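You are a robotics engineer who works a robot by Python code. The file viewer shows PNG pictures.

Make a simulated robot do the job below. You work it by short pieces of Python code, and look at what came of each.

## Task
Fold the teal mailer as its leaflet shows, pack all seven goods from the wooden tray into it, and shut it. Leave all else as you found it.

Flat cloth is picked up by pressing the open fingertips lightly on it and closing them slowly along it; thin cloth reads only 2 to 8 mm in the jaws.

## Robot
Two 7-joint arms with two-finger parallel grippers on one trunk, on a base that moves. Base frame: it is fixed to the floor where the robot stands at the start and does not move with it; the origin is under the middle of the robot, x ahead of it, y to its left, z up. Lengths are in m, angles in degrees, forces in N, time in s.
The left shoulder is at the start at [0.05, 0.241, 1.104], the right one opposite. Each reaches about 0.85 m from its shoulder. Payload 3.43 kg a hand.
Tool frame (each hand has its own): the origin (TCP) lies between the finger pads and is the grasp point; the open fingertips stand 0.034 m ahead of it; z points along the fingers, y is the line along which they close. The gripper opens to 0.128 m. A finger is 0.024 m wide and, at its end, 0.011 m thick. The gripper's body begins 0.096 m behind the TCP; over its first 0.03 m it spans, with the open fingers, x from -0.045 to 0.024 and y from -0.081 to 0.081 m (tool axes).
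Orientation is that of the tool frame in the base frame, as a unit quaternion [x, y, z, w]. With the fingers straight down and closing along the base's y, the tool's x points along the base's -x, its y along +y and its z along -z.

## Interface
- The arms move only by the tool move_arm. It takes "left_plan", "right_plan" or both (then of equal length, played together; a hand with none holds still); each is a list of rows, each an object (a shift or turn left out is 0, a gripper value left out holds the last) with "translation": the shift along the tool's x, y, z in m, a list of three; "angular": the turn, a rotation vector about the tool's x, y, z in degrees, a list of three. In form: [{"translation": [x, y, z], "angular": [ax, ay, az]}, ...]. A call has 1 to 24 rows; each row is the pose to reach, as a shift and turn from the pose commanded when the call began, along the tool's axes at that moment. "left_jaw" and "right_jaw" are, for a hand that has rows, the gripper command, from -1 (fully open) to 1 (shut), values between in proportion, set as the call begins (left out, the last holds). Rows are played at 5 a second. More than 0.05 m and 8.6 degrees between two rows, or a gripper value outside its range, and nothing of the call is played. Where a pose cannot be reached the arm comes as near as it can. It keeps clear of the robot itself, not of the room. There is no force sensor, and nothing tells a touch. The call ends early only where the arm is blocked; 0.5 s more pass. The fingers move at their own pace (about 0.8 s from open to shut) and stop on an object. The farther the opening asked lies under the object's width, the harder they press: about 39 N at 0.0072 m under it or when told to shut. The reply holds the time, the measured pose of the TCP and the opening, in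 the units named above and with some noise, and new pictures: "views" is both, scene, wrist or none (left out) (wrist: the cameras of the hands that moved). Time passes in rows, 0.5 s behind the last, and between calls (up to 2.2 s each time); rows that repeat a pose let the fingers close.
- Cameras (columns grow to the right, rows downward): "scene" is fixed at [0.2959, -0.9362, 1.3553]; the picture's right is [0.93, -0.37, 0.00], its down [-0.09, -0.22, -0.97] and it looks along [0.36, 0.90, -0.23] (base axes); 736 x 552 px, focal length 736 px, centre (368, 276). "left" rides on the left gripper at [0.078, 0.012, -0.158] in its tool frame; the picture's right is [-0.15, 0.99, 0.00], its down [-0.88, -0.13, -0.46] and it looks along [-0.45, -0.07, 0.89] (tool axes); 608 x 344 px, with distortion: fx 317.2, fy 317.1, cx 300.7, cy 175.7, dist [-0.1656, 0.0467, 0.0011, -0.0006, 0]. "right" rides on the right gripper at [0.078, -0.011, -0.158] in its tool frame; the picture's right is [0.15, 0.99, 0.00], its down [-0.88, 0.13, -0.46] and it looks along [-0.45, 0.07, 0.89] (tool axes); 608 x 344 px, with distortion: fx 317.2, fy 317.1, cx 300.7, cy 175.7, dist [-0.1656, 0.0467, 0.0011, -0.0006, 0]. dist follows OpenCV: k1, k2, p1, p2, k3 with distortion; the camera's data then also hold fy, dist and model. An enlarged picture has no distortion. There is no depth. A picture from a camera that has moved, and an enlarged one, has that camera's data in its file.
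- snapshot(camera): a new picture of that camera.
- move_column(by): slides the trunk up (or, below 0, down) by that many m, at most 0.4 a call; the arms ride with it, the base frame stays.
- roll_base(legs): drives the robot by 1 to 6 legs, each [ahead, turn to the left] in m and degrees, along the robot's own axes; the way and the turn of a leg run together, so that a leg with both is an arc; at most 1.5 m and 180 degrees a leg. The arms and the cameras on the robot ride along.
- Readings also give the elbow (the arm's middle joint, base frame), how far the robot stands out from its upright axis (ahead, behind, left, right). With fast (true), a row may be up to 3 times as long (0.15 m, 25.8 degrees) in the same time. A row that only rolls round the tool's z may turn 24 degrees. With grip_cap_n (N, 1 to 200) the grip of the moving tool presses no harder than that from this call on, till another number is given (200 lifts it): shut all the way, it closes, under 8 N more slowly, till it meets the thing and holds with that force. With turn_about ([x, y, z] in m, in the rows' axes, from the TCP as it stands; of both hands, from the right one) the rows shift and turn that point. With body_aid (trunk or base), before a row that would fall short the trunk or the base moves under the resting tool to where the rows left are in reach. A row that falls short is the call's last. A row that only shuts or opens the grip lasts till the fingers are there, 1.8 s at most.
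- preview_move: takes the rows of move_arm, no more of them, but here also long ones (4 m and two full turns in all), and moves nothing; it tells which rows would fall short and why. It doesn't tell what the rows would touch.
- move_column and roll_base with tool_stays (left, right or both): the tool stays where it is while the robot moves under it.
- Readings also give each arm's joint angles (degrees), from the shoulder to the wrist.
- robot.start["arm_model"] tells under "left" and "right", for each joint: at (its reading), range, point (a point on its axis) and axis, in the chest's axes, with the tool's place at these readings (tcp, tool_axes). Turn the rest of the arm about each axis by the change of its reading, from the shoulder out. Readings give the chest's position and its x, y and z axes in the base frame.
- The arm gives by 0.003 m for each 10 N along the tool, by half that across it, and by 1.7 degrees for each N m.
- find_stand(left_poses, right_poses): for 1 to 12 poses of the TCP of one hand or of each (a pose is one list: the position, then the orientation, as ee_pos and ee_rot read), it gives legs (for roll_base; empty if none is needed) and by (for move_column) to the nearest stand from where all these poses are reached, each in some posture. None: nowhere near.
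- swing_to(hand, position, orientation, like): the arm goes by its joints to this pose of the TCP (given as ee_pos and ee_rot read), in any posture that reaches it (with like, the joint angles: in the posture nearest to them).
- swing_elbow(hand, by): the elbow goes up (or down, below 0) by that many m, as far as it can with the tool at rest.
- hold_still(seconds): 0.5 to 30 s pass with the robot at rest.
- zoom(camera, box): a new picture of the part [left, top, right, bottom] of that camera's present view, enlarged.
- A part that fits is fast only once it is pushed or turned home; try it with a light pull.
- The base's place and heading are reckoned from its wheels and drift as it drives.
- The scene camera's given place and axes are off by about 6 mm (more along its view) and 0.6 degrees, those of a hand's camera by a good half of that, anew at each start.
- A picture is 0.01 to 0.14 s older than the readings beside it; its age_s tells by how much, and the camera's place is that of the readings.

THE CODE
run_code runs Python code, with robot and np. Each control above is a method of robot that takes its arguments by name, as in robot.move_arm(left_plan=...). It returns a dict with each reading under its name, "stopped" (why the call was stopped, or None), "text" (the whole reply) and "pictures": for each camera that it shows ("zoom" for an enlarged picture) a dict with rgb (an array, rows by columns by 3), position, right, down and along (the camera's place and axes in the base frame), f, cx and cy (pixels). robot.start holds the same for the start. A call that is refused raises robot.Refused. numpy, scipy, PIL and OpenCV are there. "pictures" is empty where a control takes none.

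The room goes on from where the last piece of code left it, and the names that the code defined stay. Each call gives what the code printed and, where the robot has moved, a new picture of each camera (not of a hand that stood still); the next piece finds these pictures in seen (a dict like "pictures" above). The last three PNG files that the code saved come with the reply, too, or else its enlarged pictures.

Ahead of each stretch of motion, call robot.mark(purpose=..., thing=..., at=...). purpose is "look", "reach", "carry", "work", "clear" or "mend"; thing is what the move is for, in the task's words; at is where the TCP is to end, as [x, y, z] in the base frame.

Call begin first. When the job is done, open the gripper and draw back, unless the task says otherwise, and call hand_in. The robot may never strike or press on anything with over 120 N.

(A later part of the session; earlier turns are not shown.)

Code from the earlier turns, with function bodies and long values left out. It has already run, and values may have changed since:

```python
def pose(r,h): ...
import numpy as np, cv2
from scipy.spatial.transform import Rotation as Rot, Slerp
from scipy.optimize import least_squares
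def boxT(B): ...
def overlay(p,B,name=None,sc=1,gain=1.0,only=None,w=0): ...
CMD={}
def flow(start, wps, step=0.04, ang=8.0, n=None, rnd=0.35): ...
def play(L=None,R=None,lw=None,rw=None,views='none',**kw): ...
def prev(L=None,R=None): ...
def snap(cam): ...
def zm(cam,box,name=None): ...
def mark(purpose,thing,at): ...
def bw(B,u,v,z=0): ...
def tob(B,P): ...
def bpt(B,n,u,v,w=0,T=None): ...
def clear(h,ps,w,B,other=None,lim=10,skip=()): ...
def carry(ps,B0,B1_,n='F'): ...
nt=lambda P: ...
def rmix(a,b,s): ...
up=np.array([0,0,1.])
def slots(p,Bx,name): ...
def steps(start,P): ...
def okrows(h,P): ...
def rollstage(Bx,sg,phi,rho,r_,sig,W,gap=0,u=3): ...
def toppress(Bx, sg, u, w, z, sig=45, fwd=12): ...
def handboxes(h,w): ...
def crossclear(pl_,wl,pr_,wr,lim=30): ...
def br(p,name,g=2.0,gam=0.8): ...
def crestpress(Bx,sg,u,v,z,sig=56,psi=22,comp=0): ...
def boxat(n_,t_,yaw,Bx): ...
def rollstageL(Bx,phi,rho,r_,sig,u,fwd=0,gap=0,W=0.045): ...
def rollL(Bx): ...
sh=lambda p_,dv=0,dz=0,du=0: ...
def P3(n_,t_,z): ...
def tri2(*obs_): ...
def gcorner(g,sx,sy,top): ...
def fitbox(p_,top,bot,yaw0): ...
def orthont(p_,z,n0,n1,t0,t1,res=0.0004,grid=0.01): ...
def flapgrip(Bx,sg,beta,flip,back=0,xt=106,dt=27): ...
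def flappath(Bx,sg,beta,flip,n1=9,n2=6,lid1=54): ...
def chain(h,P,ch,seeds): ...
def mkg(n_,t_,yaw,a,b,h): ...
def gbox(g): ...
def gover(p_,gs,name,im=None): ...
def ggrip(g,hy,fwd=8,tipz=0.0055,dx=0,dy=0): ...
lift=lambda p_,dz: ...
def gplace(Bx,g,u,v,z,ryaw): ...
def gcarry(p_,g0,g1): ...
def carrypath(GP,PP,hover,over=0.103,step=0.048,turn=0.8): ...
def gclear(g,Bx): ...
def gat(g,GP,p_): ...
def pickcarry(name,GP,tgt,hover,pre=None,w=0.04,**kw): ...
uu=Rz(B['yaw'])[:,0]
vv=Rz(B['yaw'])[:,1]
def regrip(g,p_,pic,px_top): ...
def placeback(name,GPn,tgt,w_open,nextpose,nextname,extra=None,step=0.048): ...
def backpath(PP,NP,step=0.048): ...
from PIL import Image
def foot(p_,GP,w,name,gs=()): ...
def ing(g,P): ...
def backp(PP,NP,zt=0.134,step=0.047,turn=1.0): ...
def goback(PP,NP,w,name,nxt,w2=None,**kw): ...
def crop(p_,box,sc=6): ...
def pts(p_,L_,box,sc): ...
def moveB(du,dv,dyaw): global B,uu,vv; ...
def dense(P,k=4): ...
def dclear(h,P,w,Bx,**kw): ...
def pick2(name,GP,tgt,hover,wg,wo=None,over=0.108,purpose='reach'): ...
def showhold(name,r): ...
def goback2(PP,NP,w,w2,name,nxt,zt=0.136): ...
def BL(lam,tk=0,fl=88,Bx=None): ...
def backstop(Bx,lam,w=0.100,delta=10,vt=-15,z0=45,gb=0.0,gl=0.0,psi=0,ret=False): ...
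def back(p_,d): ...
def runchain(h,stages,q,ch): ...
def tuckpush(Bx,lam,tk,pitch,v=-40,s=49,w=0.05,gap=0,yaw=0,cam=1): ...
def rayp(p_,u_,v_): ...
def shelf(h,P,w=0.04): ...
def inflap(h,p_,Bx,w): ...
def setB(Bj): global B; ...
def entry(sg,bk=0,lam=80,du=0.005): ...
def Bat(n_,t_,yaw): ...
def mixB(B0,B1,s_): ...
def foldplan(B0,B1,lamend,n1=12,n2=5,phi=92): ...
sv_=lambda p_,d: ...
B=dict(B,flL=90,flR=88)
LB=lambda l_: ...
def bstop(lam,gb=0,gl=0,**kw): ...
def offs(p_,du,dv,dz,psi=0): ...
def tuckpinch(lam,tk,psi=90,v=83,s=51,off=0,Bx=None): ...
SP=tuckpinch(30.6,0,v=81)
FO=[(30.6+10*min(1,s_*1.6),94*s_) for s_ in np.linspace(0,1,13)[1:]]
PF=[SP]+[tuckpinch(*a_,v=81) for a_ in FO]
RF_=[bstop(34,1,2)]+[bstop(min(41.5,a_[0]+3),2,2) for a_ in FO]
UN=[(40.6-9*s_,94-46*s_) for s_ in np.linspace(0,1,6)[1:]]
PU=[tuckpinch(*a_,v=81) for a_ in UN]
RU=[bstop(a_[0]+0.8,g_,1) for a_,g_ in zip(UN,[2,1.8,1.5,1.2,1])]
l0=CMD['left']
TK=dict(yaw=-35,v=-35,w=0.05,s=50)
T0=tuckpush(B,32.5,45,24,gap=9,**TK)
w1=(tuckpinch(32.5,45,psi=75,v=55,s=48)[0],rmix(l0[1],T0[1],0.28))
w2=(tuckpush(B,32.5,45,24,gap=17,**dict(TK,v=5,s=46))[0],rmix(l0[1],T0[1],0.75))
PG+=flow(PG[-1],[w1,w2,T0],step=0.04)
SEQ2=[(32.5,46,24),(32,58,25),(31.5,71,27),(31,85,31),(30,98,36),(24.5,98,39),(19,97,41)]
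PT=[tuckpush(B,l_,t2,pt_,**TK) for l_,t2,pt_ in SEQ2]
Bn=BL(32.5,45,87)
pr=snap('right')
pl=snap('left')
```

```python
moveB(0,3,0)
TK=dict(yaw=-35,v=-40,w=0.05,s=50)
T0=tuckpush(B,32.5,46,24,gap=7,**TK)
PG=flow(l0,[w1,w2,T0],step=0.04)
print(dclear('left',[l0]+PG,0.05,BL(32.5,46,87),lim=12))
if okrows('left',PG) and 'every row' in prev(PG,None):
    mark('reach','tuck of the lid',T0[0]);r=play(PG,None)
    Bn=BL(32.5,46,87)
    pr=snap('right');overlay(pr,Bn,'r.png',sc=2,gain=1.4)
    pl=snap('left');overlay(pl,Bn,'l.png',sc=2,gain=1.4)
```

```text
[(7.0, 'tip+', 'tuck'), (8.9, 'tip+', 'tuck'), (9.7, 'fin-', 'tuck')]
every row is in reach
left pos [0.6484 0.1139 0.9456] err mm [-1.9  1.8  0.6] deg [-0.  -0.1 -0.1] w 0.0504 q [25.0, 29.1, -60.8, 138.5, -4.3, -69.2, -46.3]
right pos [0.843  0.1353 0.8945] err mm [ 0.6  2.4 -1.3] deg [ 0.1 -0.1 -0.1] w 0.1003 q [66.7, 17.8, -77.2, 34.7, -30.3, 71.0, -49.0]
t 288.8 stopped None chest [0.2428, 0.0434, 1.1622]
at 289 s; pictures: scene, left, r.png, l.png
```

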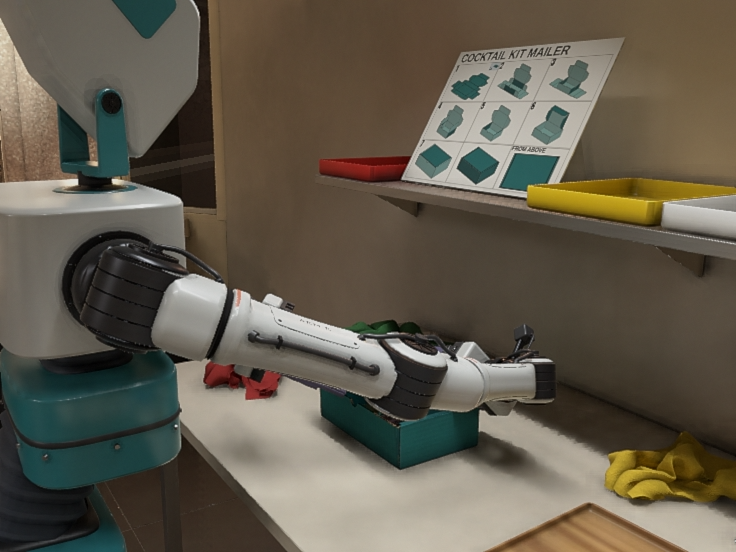

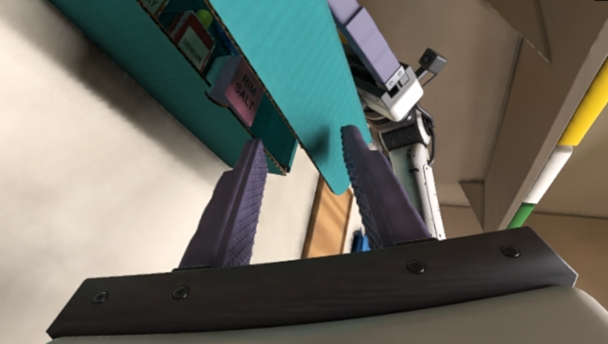

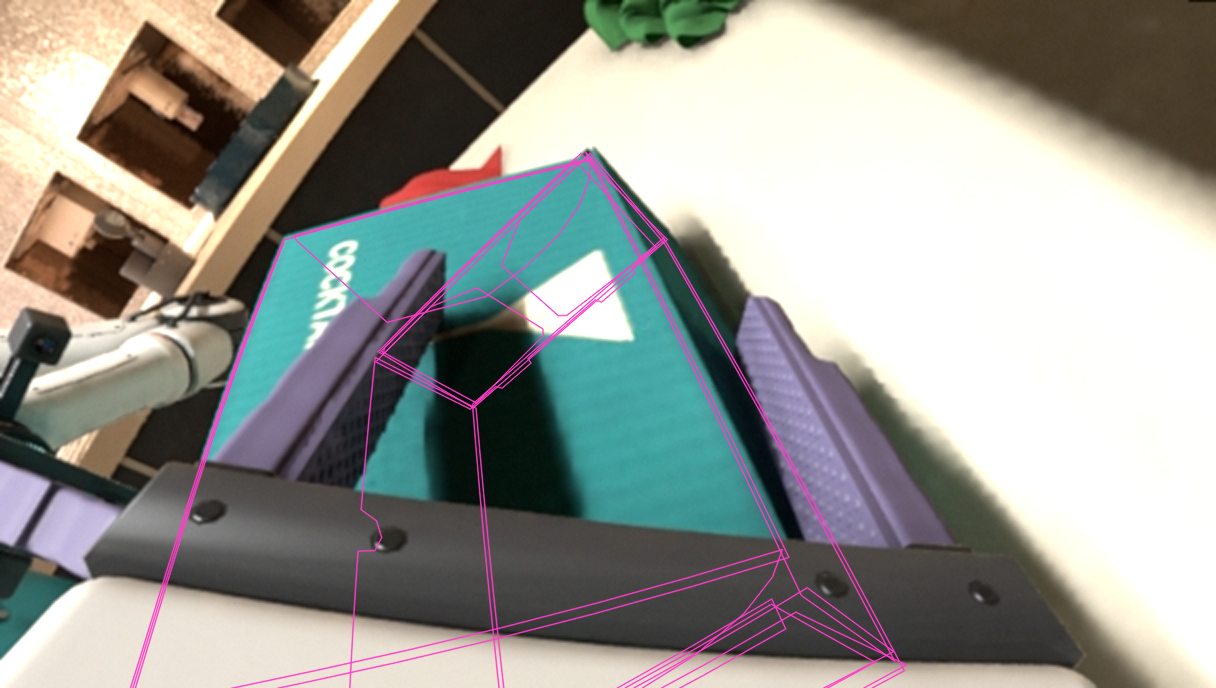

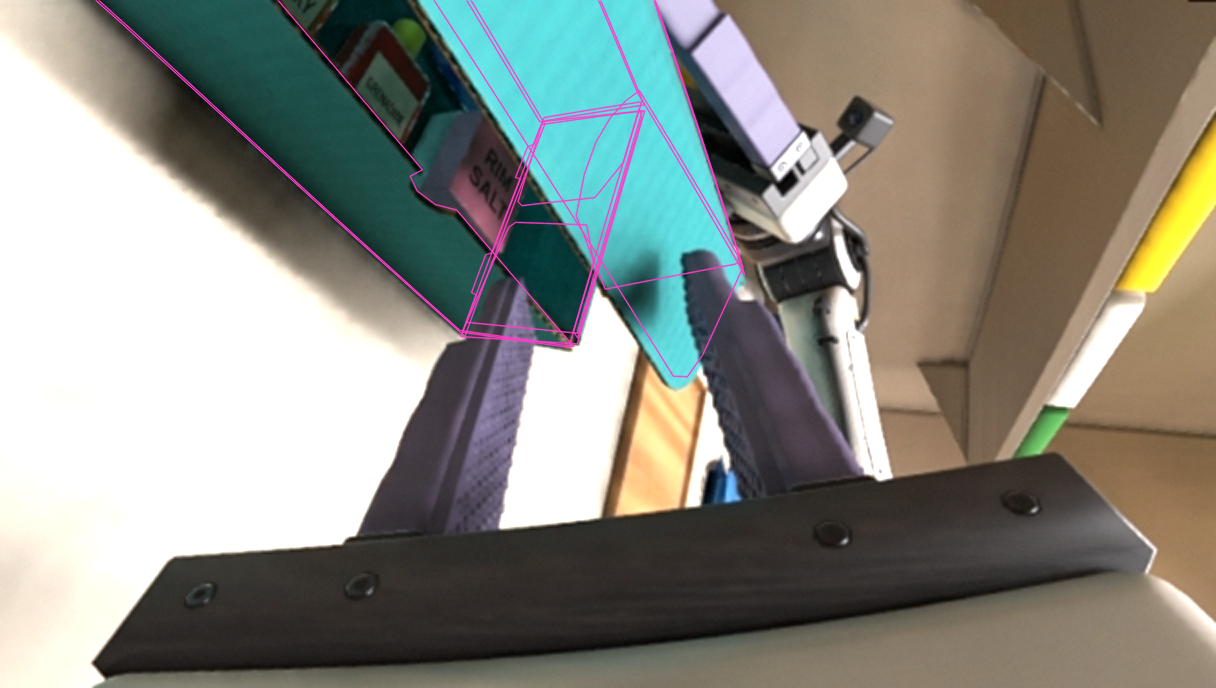

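```python
TK=dict(yaw=-35,v=-40,w=0.05,s=53)
SEQ2=[(32.5,49,24),(32.2,61,25),(31.8,74,27),(31.2,87,31),(30.5,100,36)]
PT=[tuckpush(B,l_,t2,pt_,**TK) for l_,t2,pt_ in SEQ2]
RT=[bstop(l_+0.6,0,1,vt=-18) for l_,_,_ in SEQ2]
print([clear('left',p_,0.05,BL(l_,t2),lim=12)[:3] for p_,(l_,t2,_) in zip(PT,SEQ2)],steps(CMD['right'],RT))
if okrows('left',PT) and okrows('right',RT) and 'every row' in prev(PT,RT):
    mark('work','tuck of the lid',PT[-1][0]);r=play(PT,RT)
    Bn=BL(30.5,98,87)
    pr=snap('right');overlay(pr,Bn,'r.png',sc=2,gain=1.4)
    pl=snap('left');overlay(pl,Bn,'l.png',sc=2,gain=1.4)
    z=zm('scene',[280,330,480,480],None);overlay(z,Bn,'o.png',sc=2,gain=1.6)
```

```text
[[(0.4, 'tip+', 'tuck')], [(0.6, 'tip+', 'tuck')], [(0.6, 'tip+', 'tuck')], [(-0.3, 'tip+', 'tuck'), (10.5, 'tip-', 'F')], [(-0.2, 'tip+', 'tuck'), (6.2, 'tip-', 'F')]] [(0, 0.9), (0, 0.2), (0, 0.3), (0, 0.5), (1, 0.6)]
every row is in reach
left pos [0.6669 0.1172 0.9044] err mm [-3.5  0.2 -0.2] deg [ 0.1 -0.4 -0.2] w 0.0504 q [30.5, 26.5, -60.1, 131.1, 8.5, -75.3, -49.4]
right pos [0.8426 0.1348 0.8947] err mm [ 1.8  2.3 -0.9] deg [ 0.3 -0.3  0.1] w 0.1002 q [66.6, 18.1, -76.9, 35.3, -30.4, 70.8, -49.9]
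t 290.2 stopped None chest [0.2427, 0.0433, 1.1622]
at 290 s; pictures: scene, left, r.png, l.png, o.png
```

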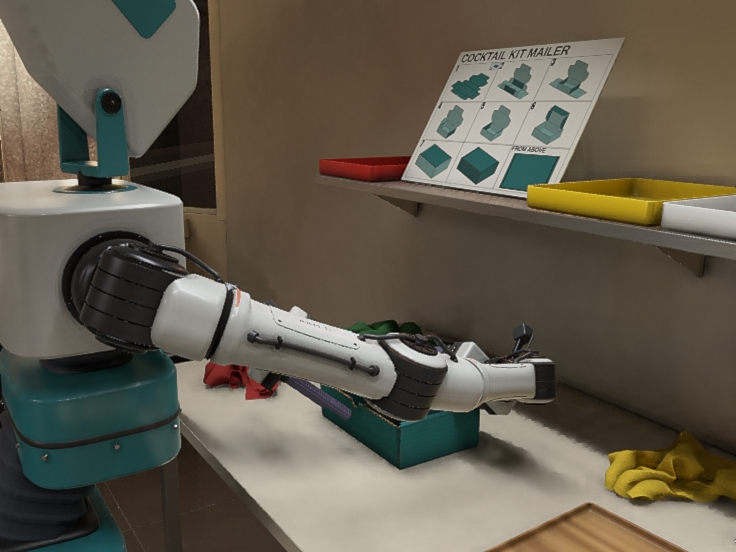

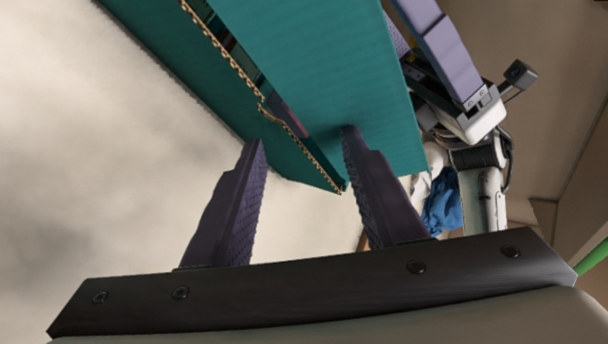

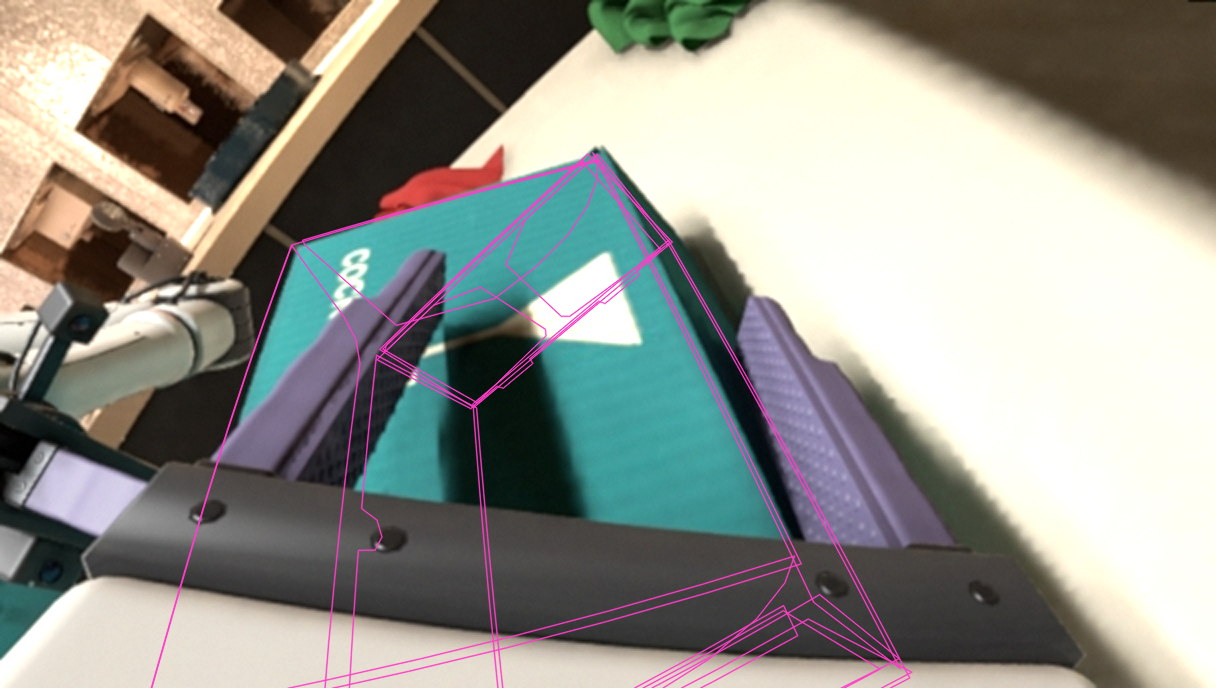

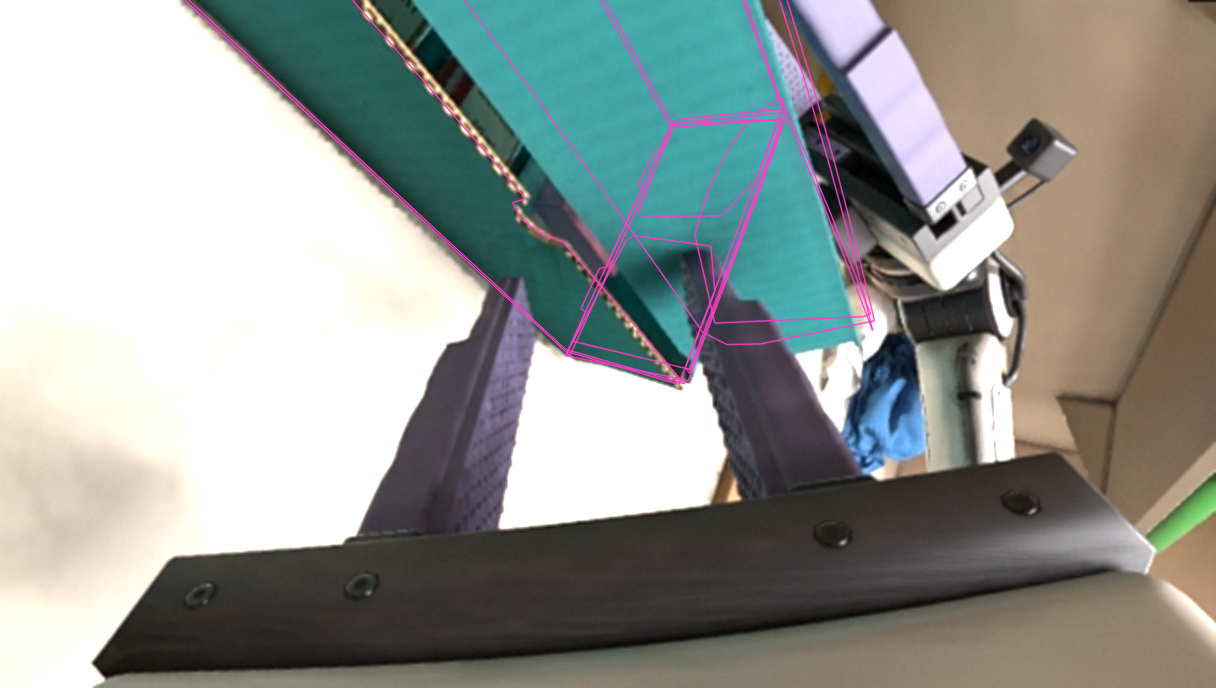

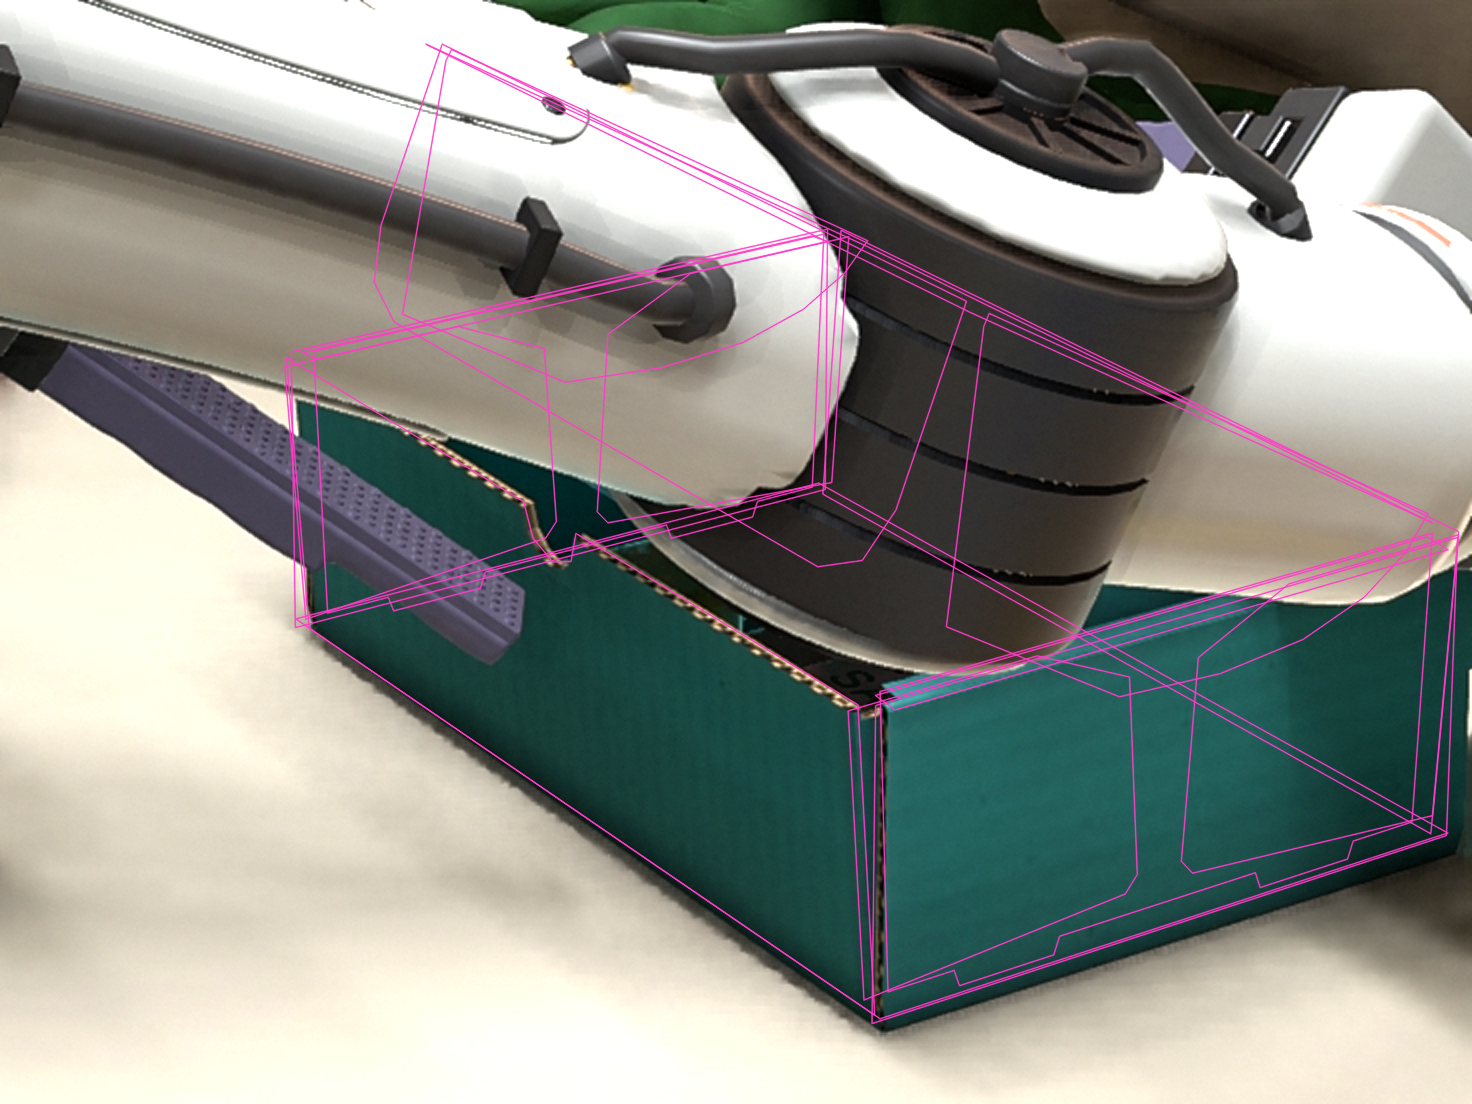

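```python
zl=zm('left',[170,0,450,200],None);Image.fromarray(np.clip(zl['rgb']*1.2,0,255).astype(np.uint8)).resize((1520,860),Image.LANCZOS).save('l.png');print(zl['rgb'].shape)
def linefit(p_,sc,obs,B0,keys,x0,sig):
    def mk(x):
        d=dict(zip(keys,x));b=dict(B0,lid=94-d['lam'],tuck=d['tk'])
        P=bw(B0,d.get('du',0),d.get('dv',0),0);b['x'],b['y']=P[0],P[1];b['z']=B0['z']+d.get('dz',0)/1e3;b['F']=d.get('F',B0['F']);return b,d
    def f(x):
        b,d=mk(x);T=boxT(b);res=[]
        for n,a_,c_,w_,pxs in obs:
            if n=='tuck' and a_[0]>370: a_=(305.5+d.get('Lt',65.5),a_[1]);c_=(a_[0],c_[1])
            A=bpt(b,n,*a_,w_,T=T);C=bpt(b,n,*c_,w_,T=T);N=np.cross(A-p_['position'],C-p_['position']);N/=np.linalg.norm(N)
            for px in pxs: res.append(rayp(p_,(px[0]+.5)/sc-.5,(px[1]+.5)/sc-.5)@N*200)
        return np.r_[res,(x-np.array(x0))/np.array(sig)*0.5]
    s_=least_squares(f,x0);b,d=mk(s_.x);print({k:round(float(v_),1) for k,v_ in d.items()},s_.fun.round(1).tolist());return b,d
obs=[('tuck',(371,-80),(371,80),-3,[(418,0),(500,118),(560,196),(620,275),(665,338)]),('tuck',(305.5,-100),(305.5,100),-3,[(757,0),(800,150),(856,335)]),
     ('F',(-152,-110),(-152,110),-1.5,[(365,0),(522,192),(680,383)]),('F',(-79.5,-110),(-79.5,110),-3,[(188,0),(480,273),(568,354)]),('tuck',(310,-106),(350,-106),-3,[(797,352),(850,343)]),('F',(-80,-119.5),(-152,-119.5),-3,[(575,359),(675,387)])]
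Bq,dq=linefit(pl,2,obs,Bn,['lam','tk','du','dv','dz','Lt','F'],[30,92,0,0,0,66,86],[10,10,3,3,1,1,1])
def tipinfo(b,d):
    T=boxT(b);H=tob(b,bpt(b,'B',152,0,-1.5,T=T));tp=tob(b,bpt(b,'tuck',305.5+d.get('Lt',65.5),0,-3,T=T));W_=tob(b,bpt(b,'F',-152,50,0,T=T))
    print('tip',tp.round(1),'wall inner top',W_.round(1),'margin',round(np.hypot(*(W_-H)[[0,2]])-np.hypot(*(tp-H)[[0,2]]),1))
tipinfo(Bq,dq);overlay(pl,Bq,'o.png',sc=2,gain=1.2);print(clear('left',pose(r,'left'),0.05,Bq,lim=15))
```

```text
(346, 608, 3)
{'lam': 27.2, 'tk': 91.2, 'du': 1.6, 'dv': -6.2, 'dz': 1.3, 'Lt': 66.6, 'F': 86.1} [2.8, -0.1, -0.7, -1.2, -2.3, 1.3, -0.9, -0.8, 1.4, -0.6, -1.6, 0.6, 0.0, -0.0, 0.5, -0.8, 0.3, -0.1, -0.1, -0.0, 0.3, -1.0, 0.7, 0.3, 0.0]
tip [-82.1  -0.   81.3] wall inner top [-82.6  49.7  70.6] margin 0.1
[(-0.8, 'tip+', 'tuck'), (11.2, 'tip-', 'F')]
at 290 s; pictures: l.png, o.png
```

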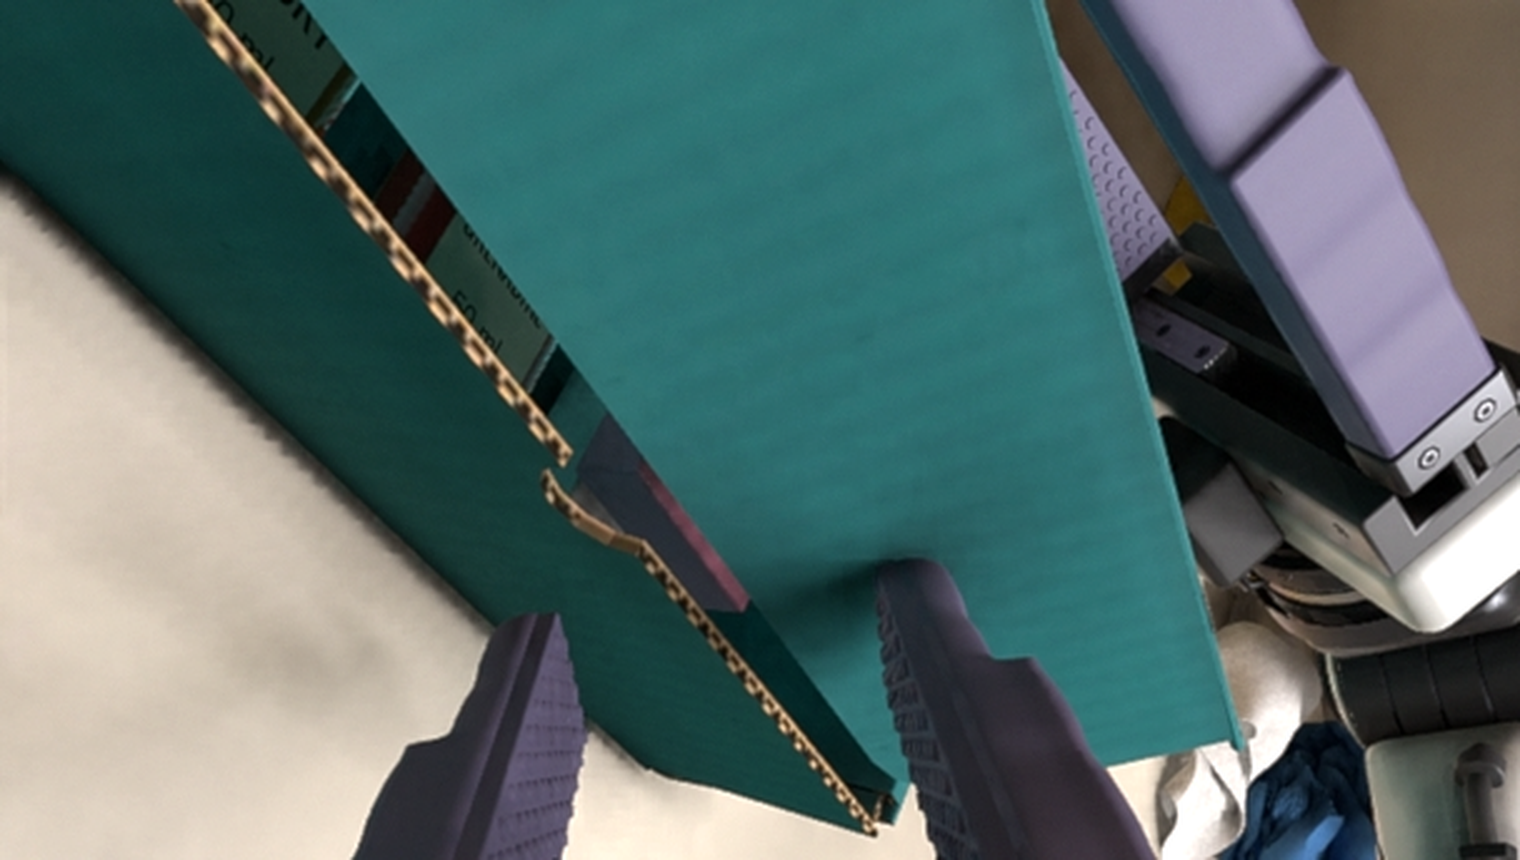

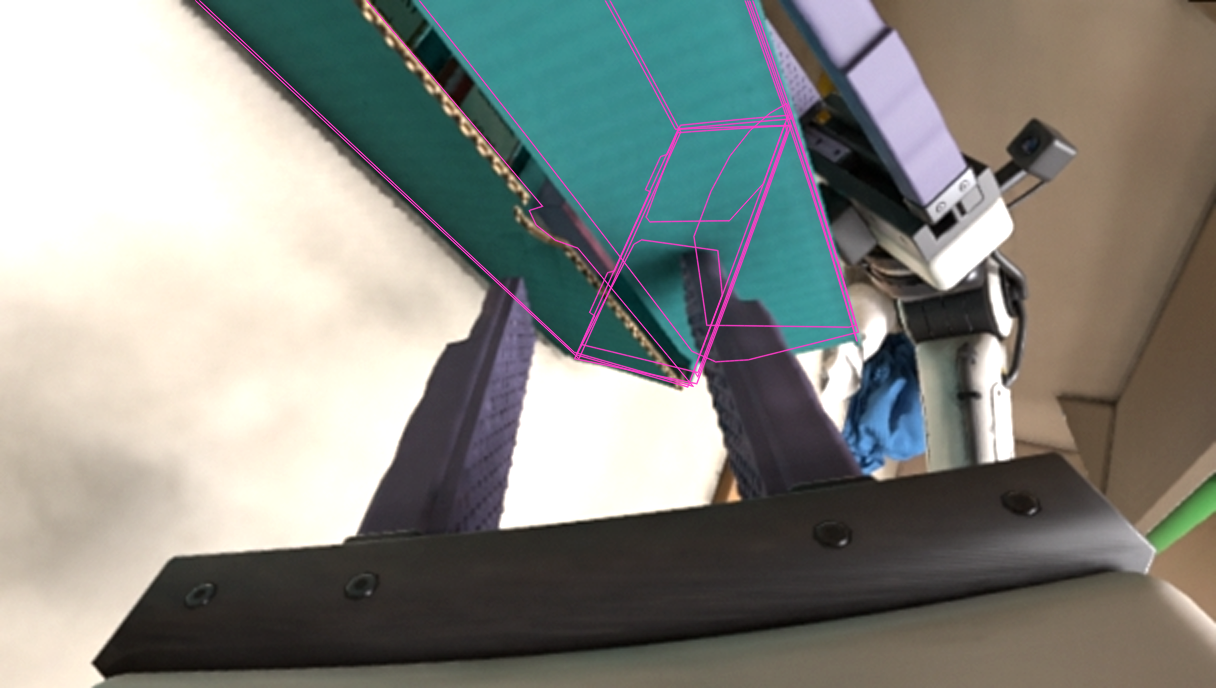

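```python
def cpt(p_): 
    C=[p_[0]+p_[1]@np.array([x,0.025,0.034]) for x in (-0.0105,0.0105)];return max(C,key=lambda c:c@uu)
def follow(p_,m_,b0,b1,dpitch=0):
    # move the pad's corner as the tuck's point under it moves from b0 to b1
    c=cpt(m_);d=carry((c,np.eye(3)),b0,b1,'tuck')[0]-c
    ax=p_[1][:,0];sgn=np.sign(np.cross(ax,p_[1][:,2])@-up);M=Rot.from_rotvec(ax*sgn*np.radians(dpitch)).as_matrix()
    c0=cpt(p_);return (c0+d+M@(p_[0]-c0),M@p_[1])
Bq=dict(Bq,lid=94-28);l0=CMD['left'];m0=pose(r,'left')
PT=[follow(l0,m0,Bq,dict(Bq,tuck=t2,lid=94-l_),dp) for l_,t2,dp in ((28,96,3),(27.5,101,6))]
RT=[bstop(l_,-0.5,0,vt=-18) for l_ in (30,28.5)]
for p_ in PT: print(tob(B,cpt(p_)).round(1),np.degrees(np.arcsin(-p_[1][2,2])).round(1),clear('left',(p_[0]+m0[0]-l0[0],p_[1]),0.05,Bq,lim=15,skip=('tuck',)))
print(tob(B,cpt(l0)).round(1))
if okrows('left',PT) and okrows('right',RT) and 'every row' in prev(PT,RT):
    mark('work','tuck of the lid',PT[-1][0]);r=play(PT,RT)
    pl=snap('left');Image.fromarray(np.clip(pl['rgb']*1.2,0,255).astype(np.uint8)).resize((1216,688),Image.LANCZOS).save('l.png')
    Bn=dict(Bq,tuck=100,lid=94-27.5);overlay(pl,Bn,'o.png',sc=2,gain=1.2)
    pr=snap('right');overlay(pr,Bn,'r.png',sc=2,gain=1.4)
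```

```text
[-64.5 -31.4  99.6] 39.0 [(9.7, 'tip-', 'F')]
[-60.8 -31.4  96.9] 42.0 [(7.8, 'tip-', 'F')]
[-68.1 -31.4 101.4]
every row is in reach
left pos [0.6738 0.1193 0.9061] err mm [-3.9  0.8  1.6] deg [-0.1 -0.3 -0.3] w 0.0504 q [35.0, 23.9, -58.4, 128.3, 16.8, -81.6, -51.1]
right pos [0.8409 0.1339 0.8942] err mm [ 2.6  2.3 -0.4] deg [ 0.3 -0.7  0.2] w 0.101 q [66.3, 18.5, -76.6, 36.1, -30.9, 70.6, -52.6]
t 291.0 stopped None chest [0.2427, 0.0433, 1.1622]
at 291 s; pictures: scene, left, l.png, o.png, r.png
```

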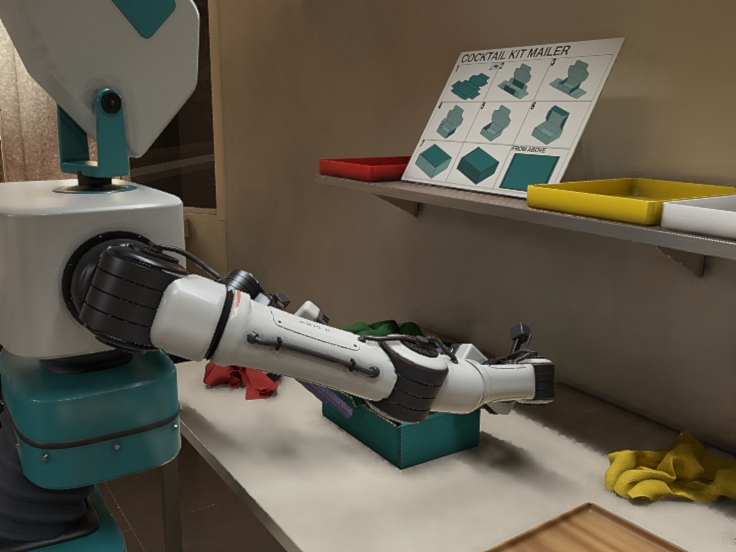

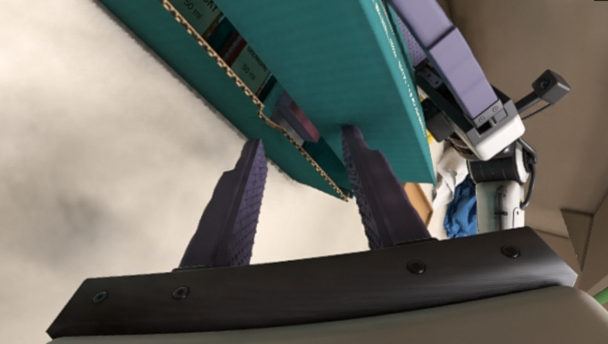

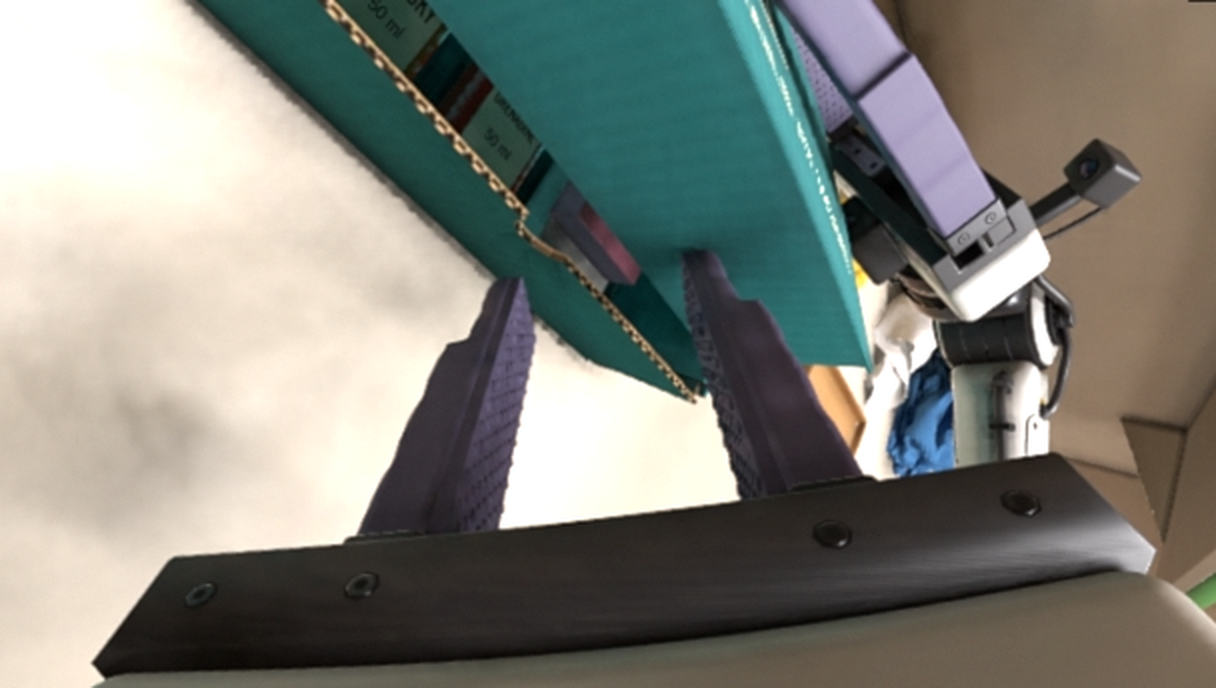

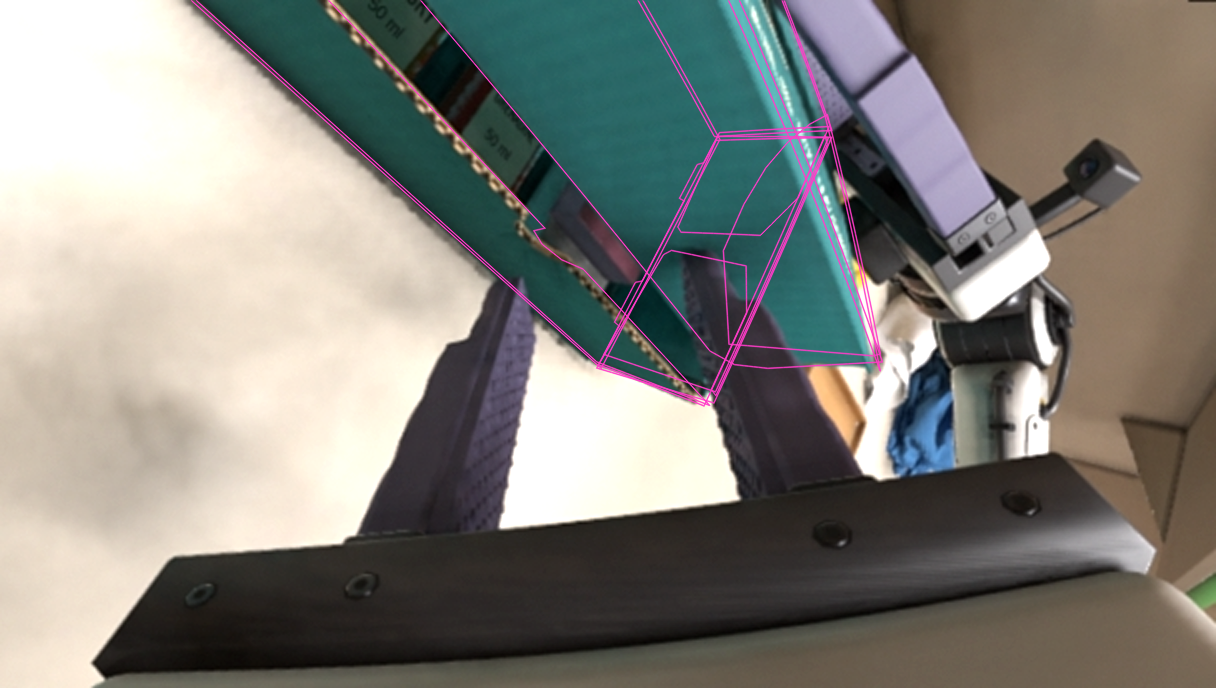

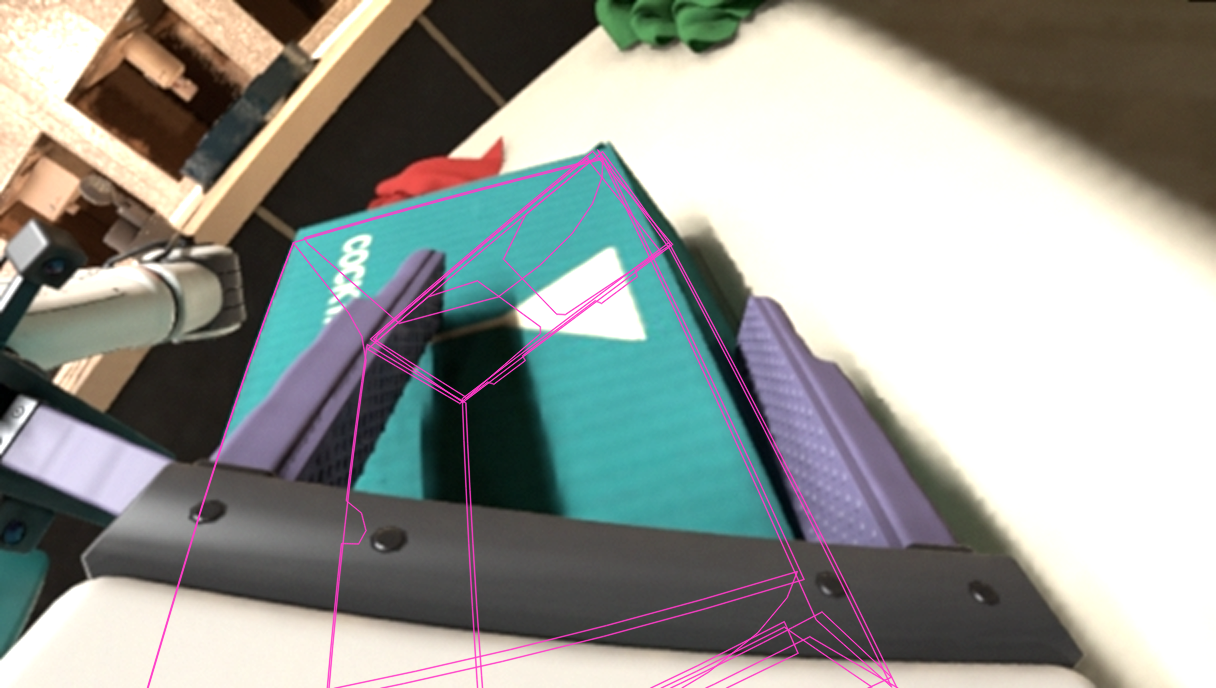

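```python
obs=[('tuck',(371,-80),(371,80),-3,[(424,0),(540,146),(620,245),(685,325)]),('tuck',(305.5,-100),(305.5,100),-3,[(716,0),(790,150),(864,362)]),
     ('F',(-152,-110),(-152,110),-1.5,[(326,0),(520,211),(695,400)]),('F',(-79.5,-110),(-79.5,110),-3,[(190,0),(490,275),(588,359)]),('tuck',(310,-106),(350,-106),-3,[(805,364),(862,366)]),('F',(-80,-119.5),(-152,-119.5),-3,[(595,363),(690,402)])]
for sg_ in ([10,10,3,3,1,1,1],[10,10,3,0.3,1,1,1],[10,10,3,3,1,0.1,0.1]):
    Bq2,dq=linefit(pl,2,obs,BL(28,98,87),['lam','tk','du','dv','dz','Lt','F'],[28,98,2,0,0,66,86],sg_);tipinfo(Bq2,dq)
z=zm('scene',[280,330,480,480],None);overlay(z,BL(28,98,87),'o.png',sc=2,gain=1.6)
```

```text
{'lam': 26.3, 'tk': 103.8, 'du': 2.7, 'dv': -4.5, 'dz': 0.6, 'Lt': 65.7, 'F': 85.6} [1.3, -0.3, -0.7, -0.6, -0.2, 1.4, -1.8, 1.1, -0.6, -1.3, 0.8, -0.7, 0.1, -0.1, -0.4, -0.2, -0.1, -0.1, 0.3, 0.1, -0.7, 0.3, -0.1, -0.2]
tip [-68.4   0.   74.7] wall inner top [-83.2  49.7  70.5] margin 14.7
{'lam': 26.0, 'tk': 103.6, 'du': 1.8, 'dv': -0.2, 'dz': 2.4, 'Lt': 65.2, 'F': 85.6} [1.3, -0.2, -0.6, -0.6, -0.2, 1.4, -1.8, 1.2, -0.6, -1.3, 1.1, -0.5, 0.3, -0.6, -0.8, -0.1, 0.1, -0.1, 0.3, -0.0, -0.3, 1.2, -0.4, -0.2]
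tip [-68.5   0.   74.4] wall inner top [-83.2  49.7  70.5] margin 14.6
{'lam': 26.5, 'tk': 104.2, 'du': 2.5, 'dv': -4.5, 'dz': 0.3, 'Lt': 66.0, 'F': 86.0} [1.3, -0.3, -0.7, -0.6, -0.2, 1.4, -1.8, 0.9, -0.8, -1.4, 1.1, -0.5, 0.2, -0.2, -0.3, -0.4, 0.1, -0.1, 0.3, 0.1, -0.8, 0.2, -0.0, -0.2]
tip [-68.1   0.   74.7] wall inner top [-82.7  49.7  70.6] margin 14.6
at 291 s; pictures: o.png
```

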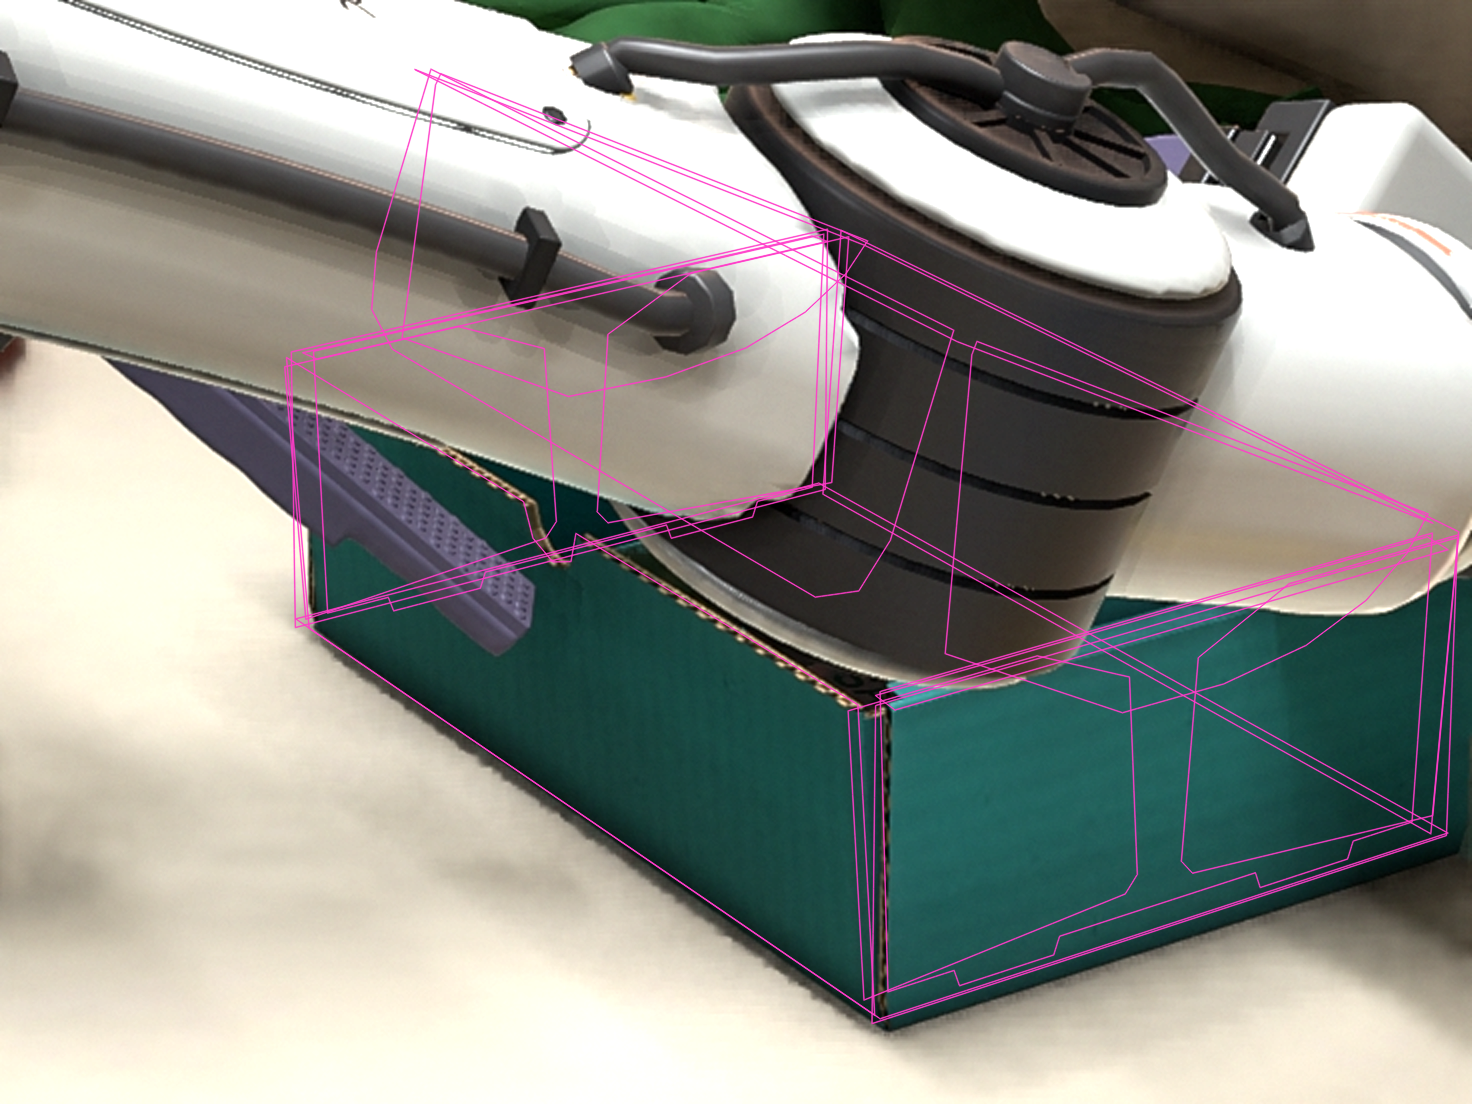

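```python
Bq=dict(Bq2,lid=94-27,tuck=101);l0=CMD['left'];m0=pose(r,'left')
PT=[follow(l0,m0,Bq,dict(Bq,tuck=t2,lid=94-l_),dp) for l_,t2,dp in ((24,101,0),(21,100,0),(18,98,0))]
RT=[bstop(l_,-0.5,0,vt=-18) for l_ in (25,21.7,18.5)]
for p_ in PT: print(tob(B,cpt(p_)).round(1),clear('left',(p_[0]+m0[0]-l0[0],p_[1]),0.05,Bq,lim=15,skip=('tuck',)))
if okrows('left',PT) and okrows('right',RT) and 'every row' in prev(PT,RT):
    mark('work','lid of the teal mailer',RT[-1][0]);r=play(PT,RT)
    pl=snap('left');Image.fromarray(np.clip(pl['rgb']*1.2,0,255).astype(np.uint8)).resize((1216,688),Image.LANCZOS).save('l.png')
    Bn=dict(Bq,tuck=98,lid=94-18)
    pr=snap('right');overlay(pr,Bn,'r.png',sc=2,gain=1.4)
```

```text
[-62.1 -31.4  88.9] [(10.5, 'tip-', 'F')]
[-63.7 -31.4  81.1] [(10.5, 'tip+', 'F'), (12.5, 'tip-', 'F')]
[-65.6 -31.4  73.4] [(2.7, 'tip+', 'F')]
every row is in reach
left pos [0.6687 0.119  0.8821] err mm [-4.4  1.5  1.1] deg [-0.2 -0.3 -0.3] w 0.0504 q [32.2, 25.1, -60.2, 127.3, 13.7, -77.9, -50.7]
right pos [0.8346 0.1307 0.8912] err mm [2.6 1.7 0.8] deg [ 0.3 -0.5  0.1] w 0.101 q [64.9, 20.4, -75.3, 40.0, -32.3, 68.9, -60.6]
t 291.9 stopped None chest [0.2428, 0.0432, 1.1622]
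at 292 s; pictures: scene, right, left, l.png, r.png
```

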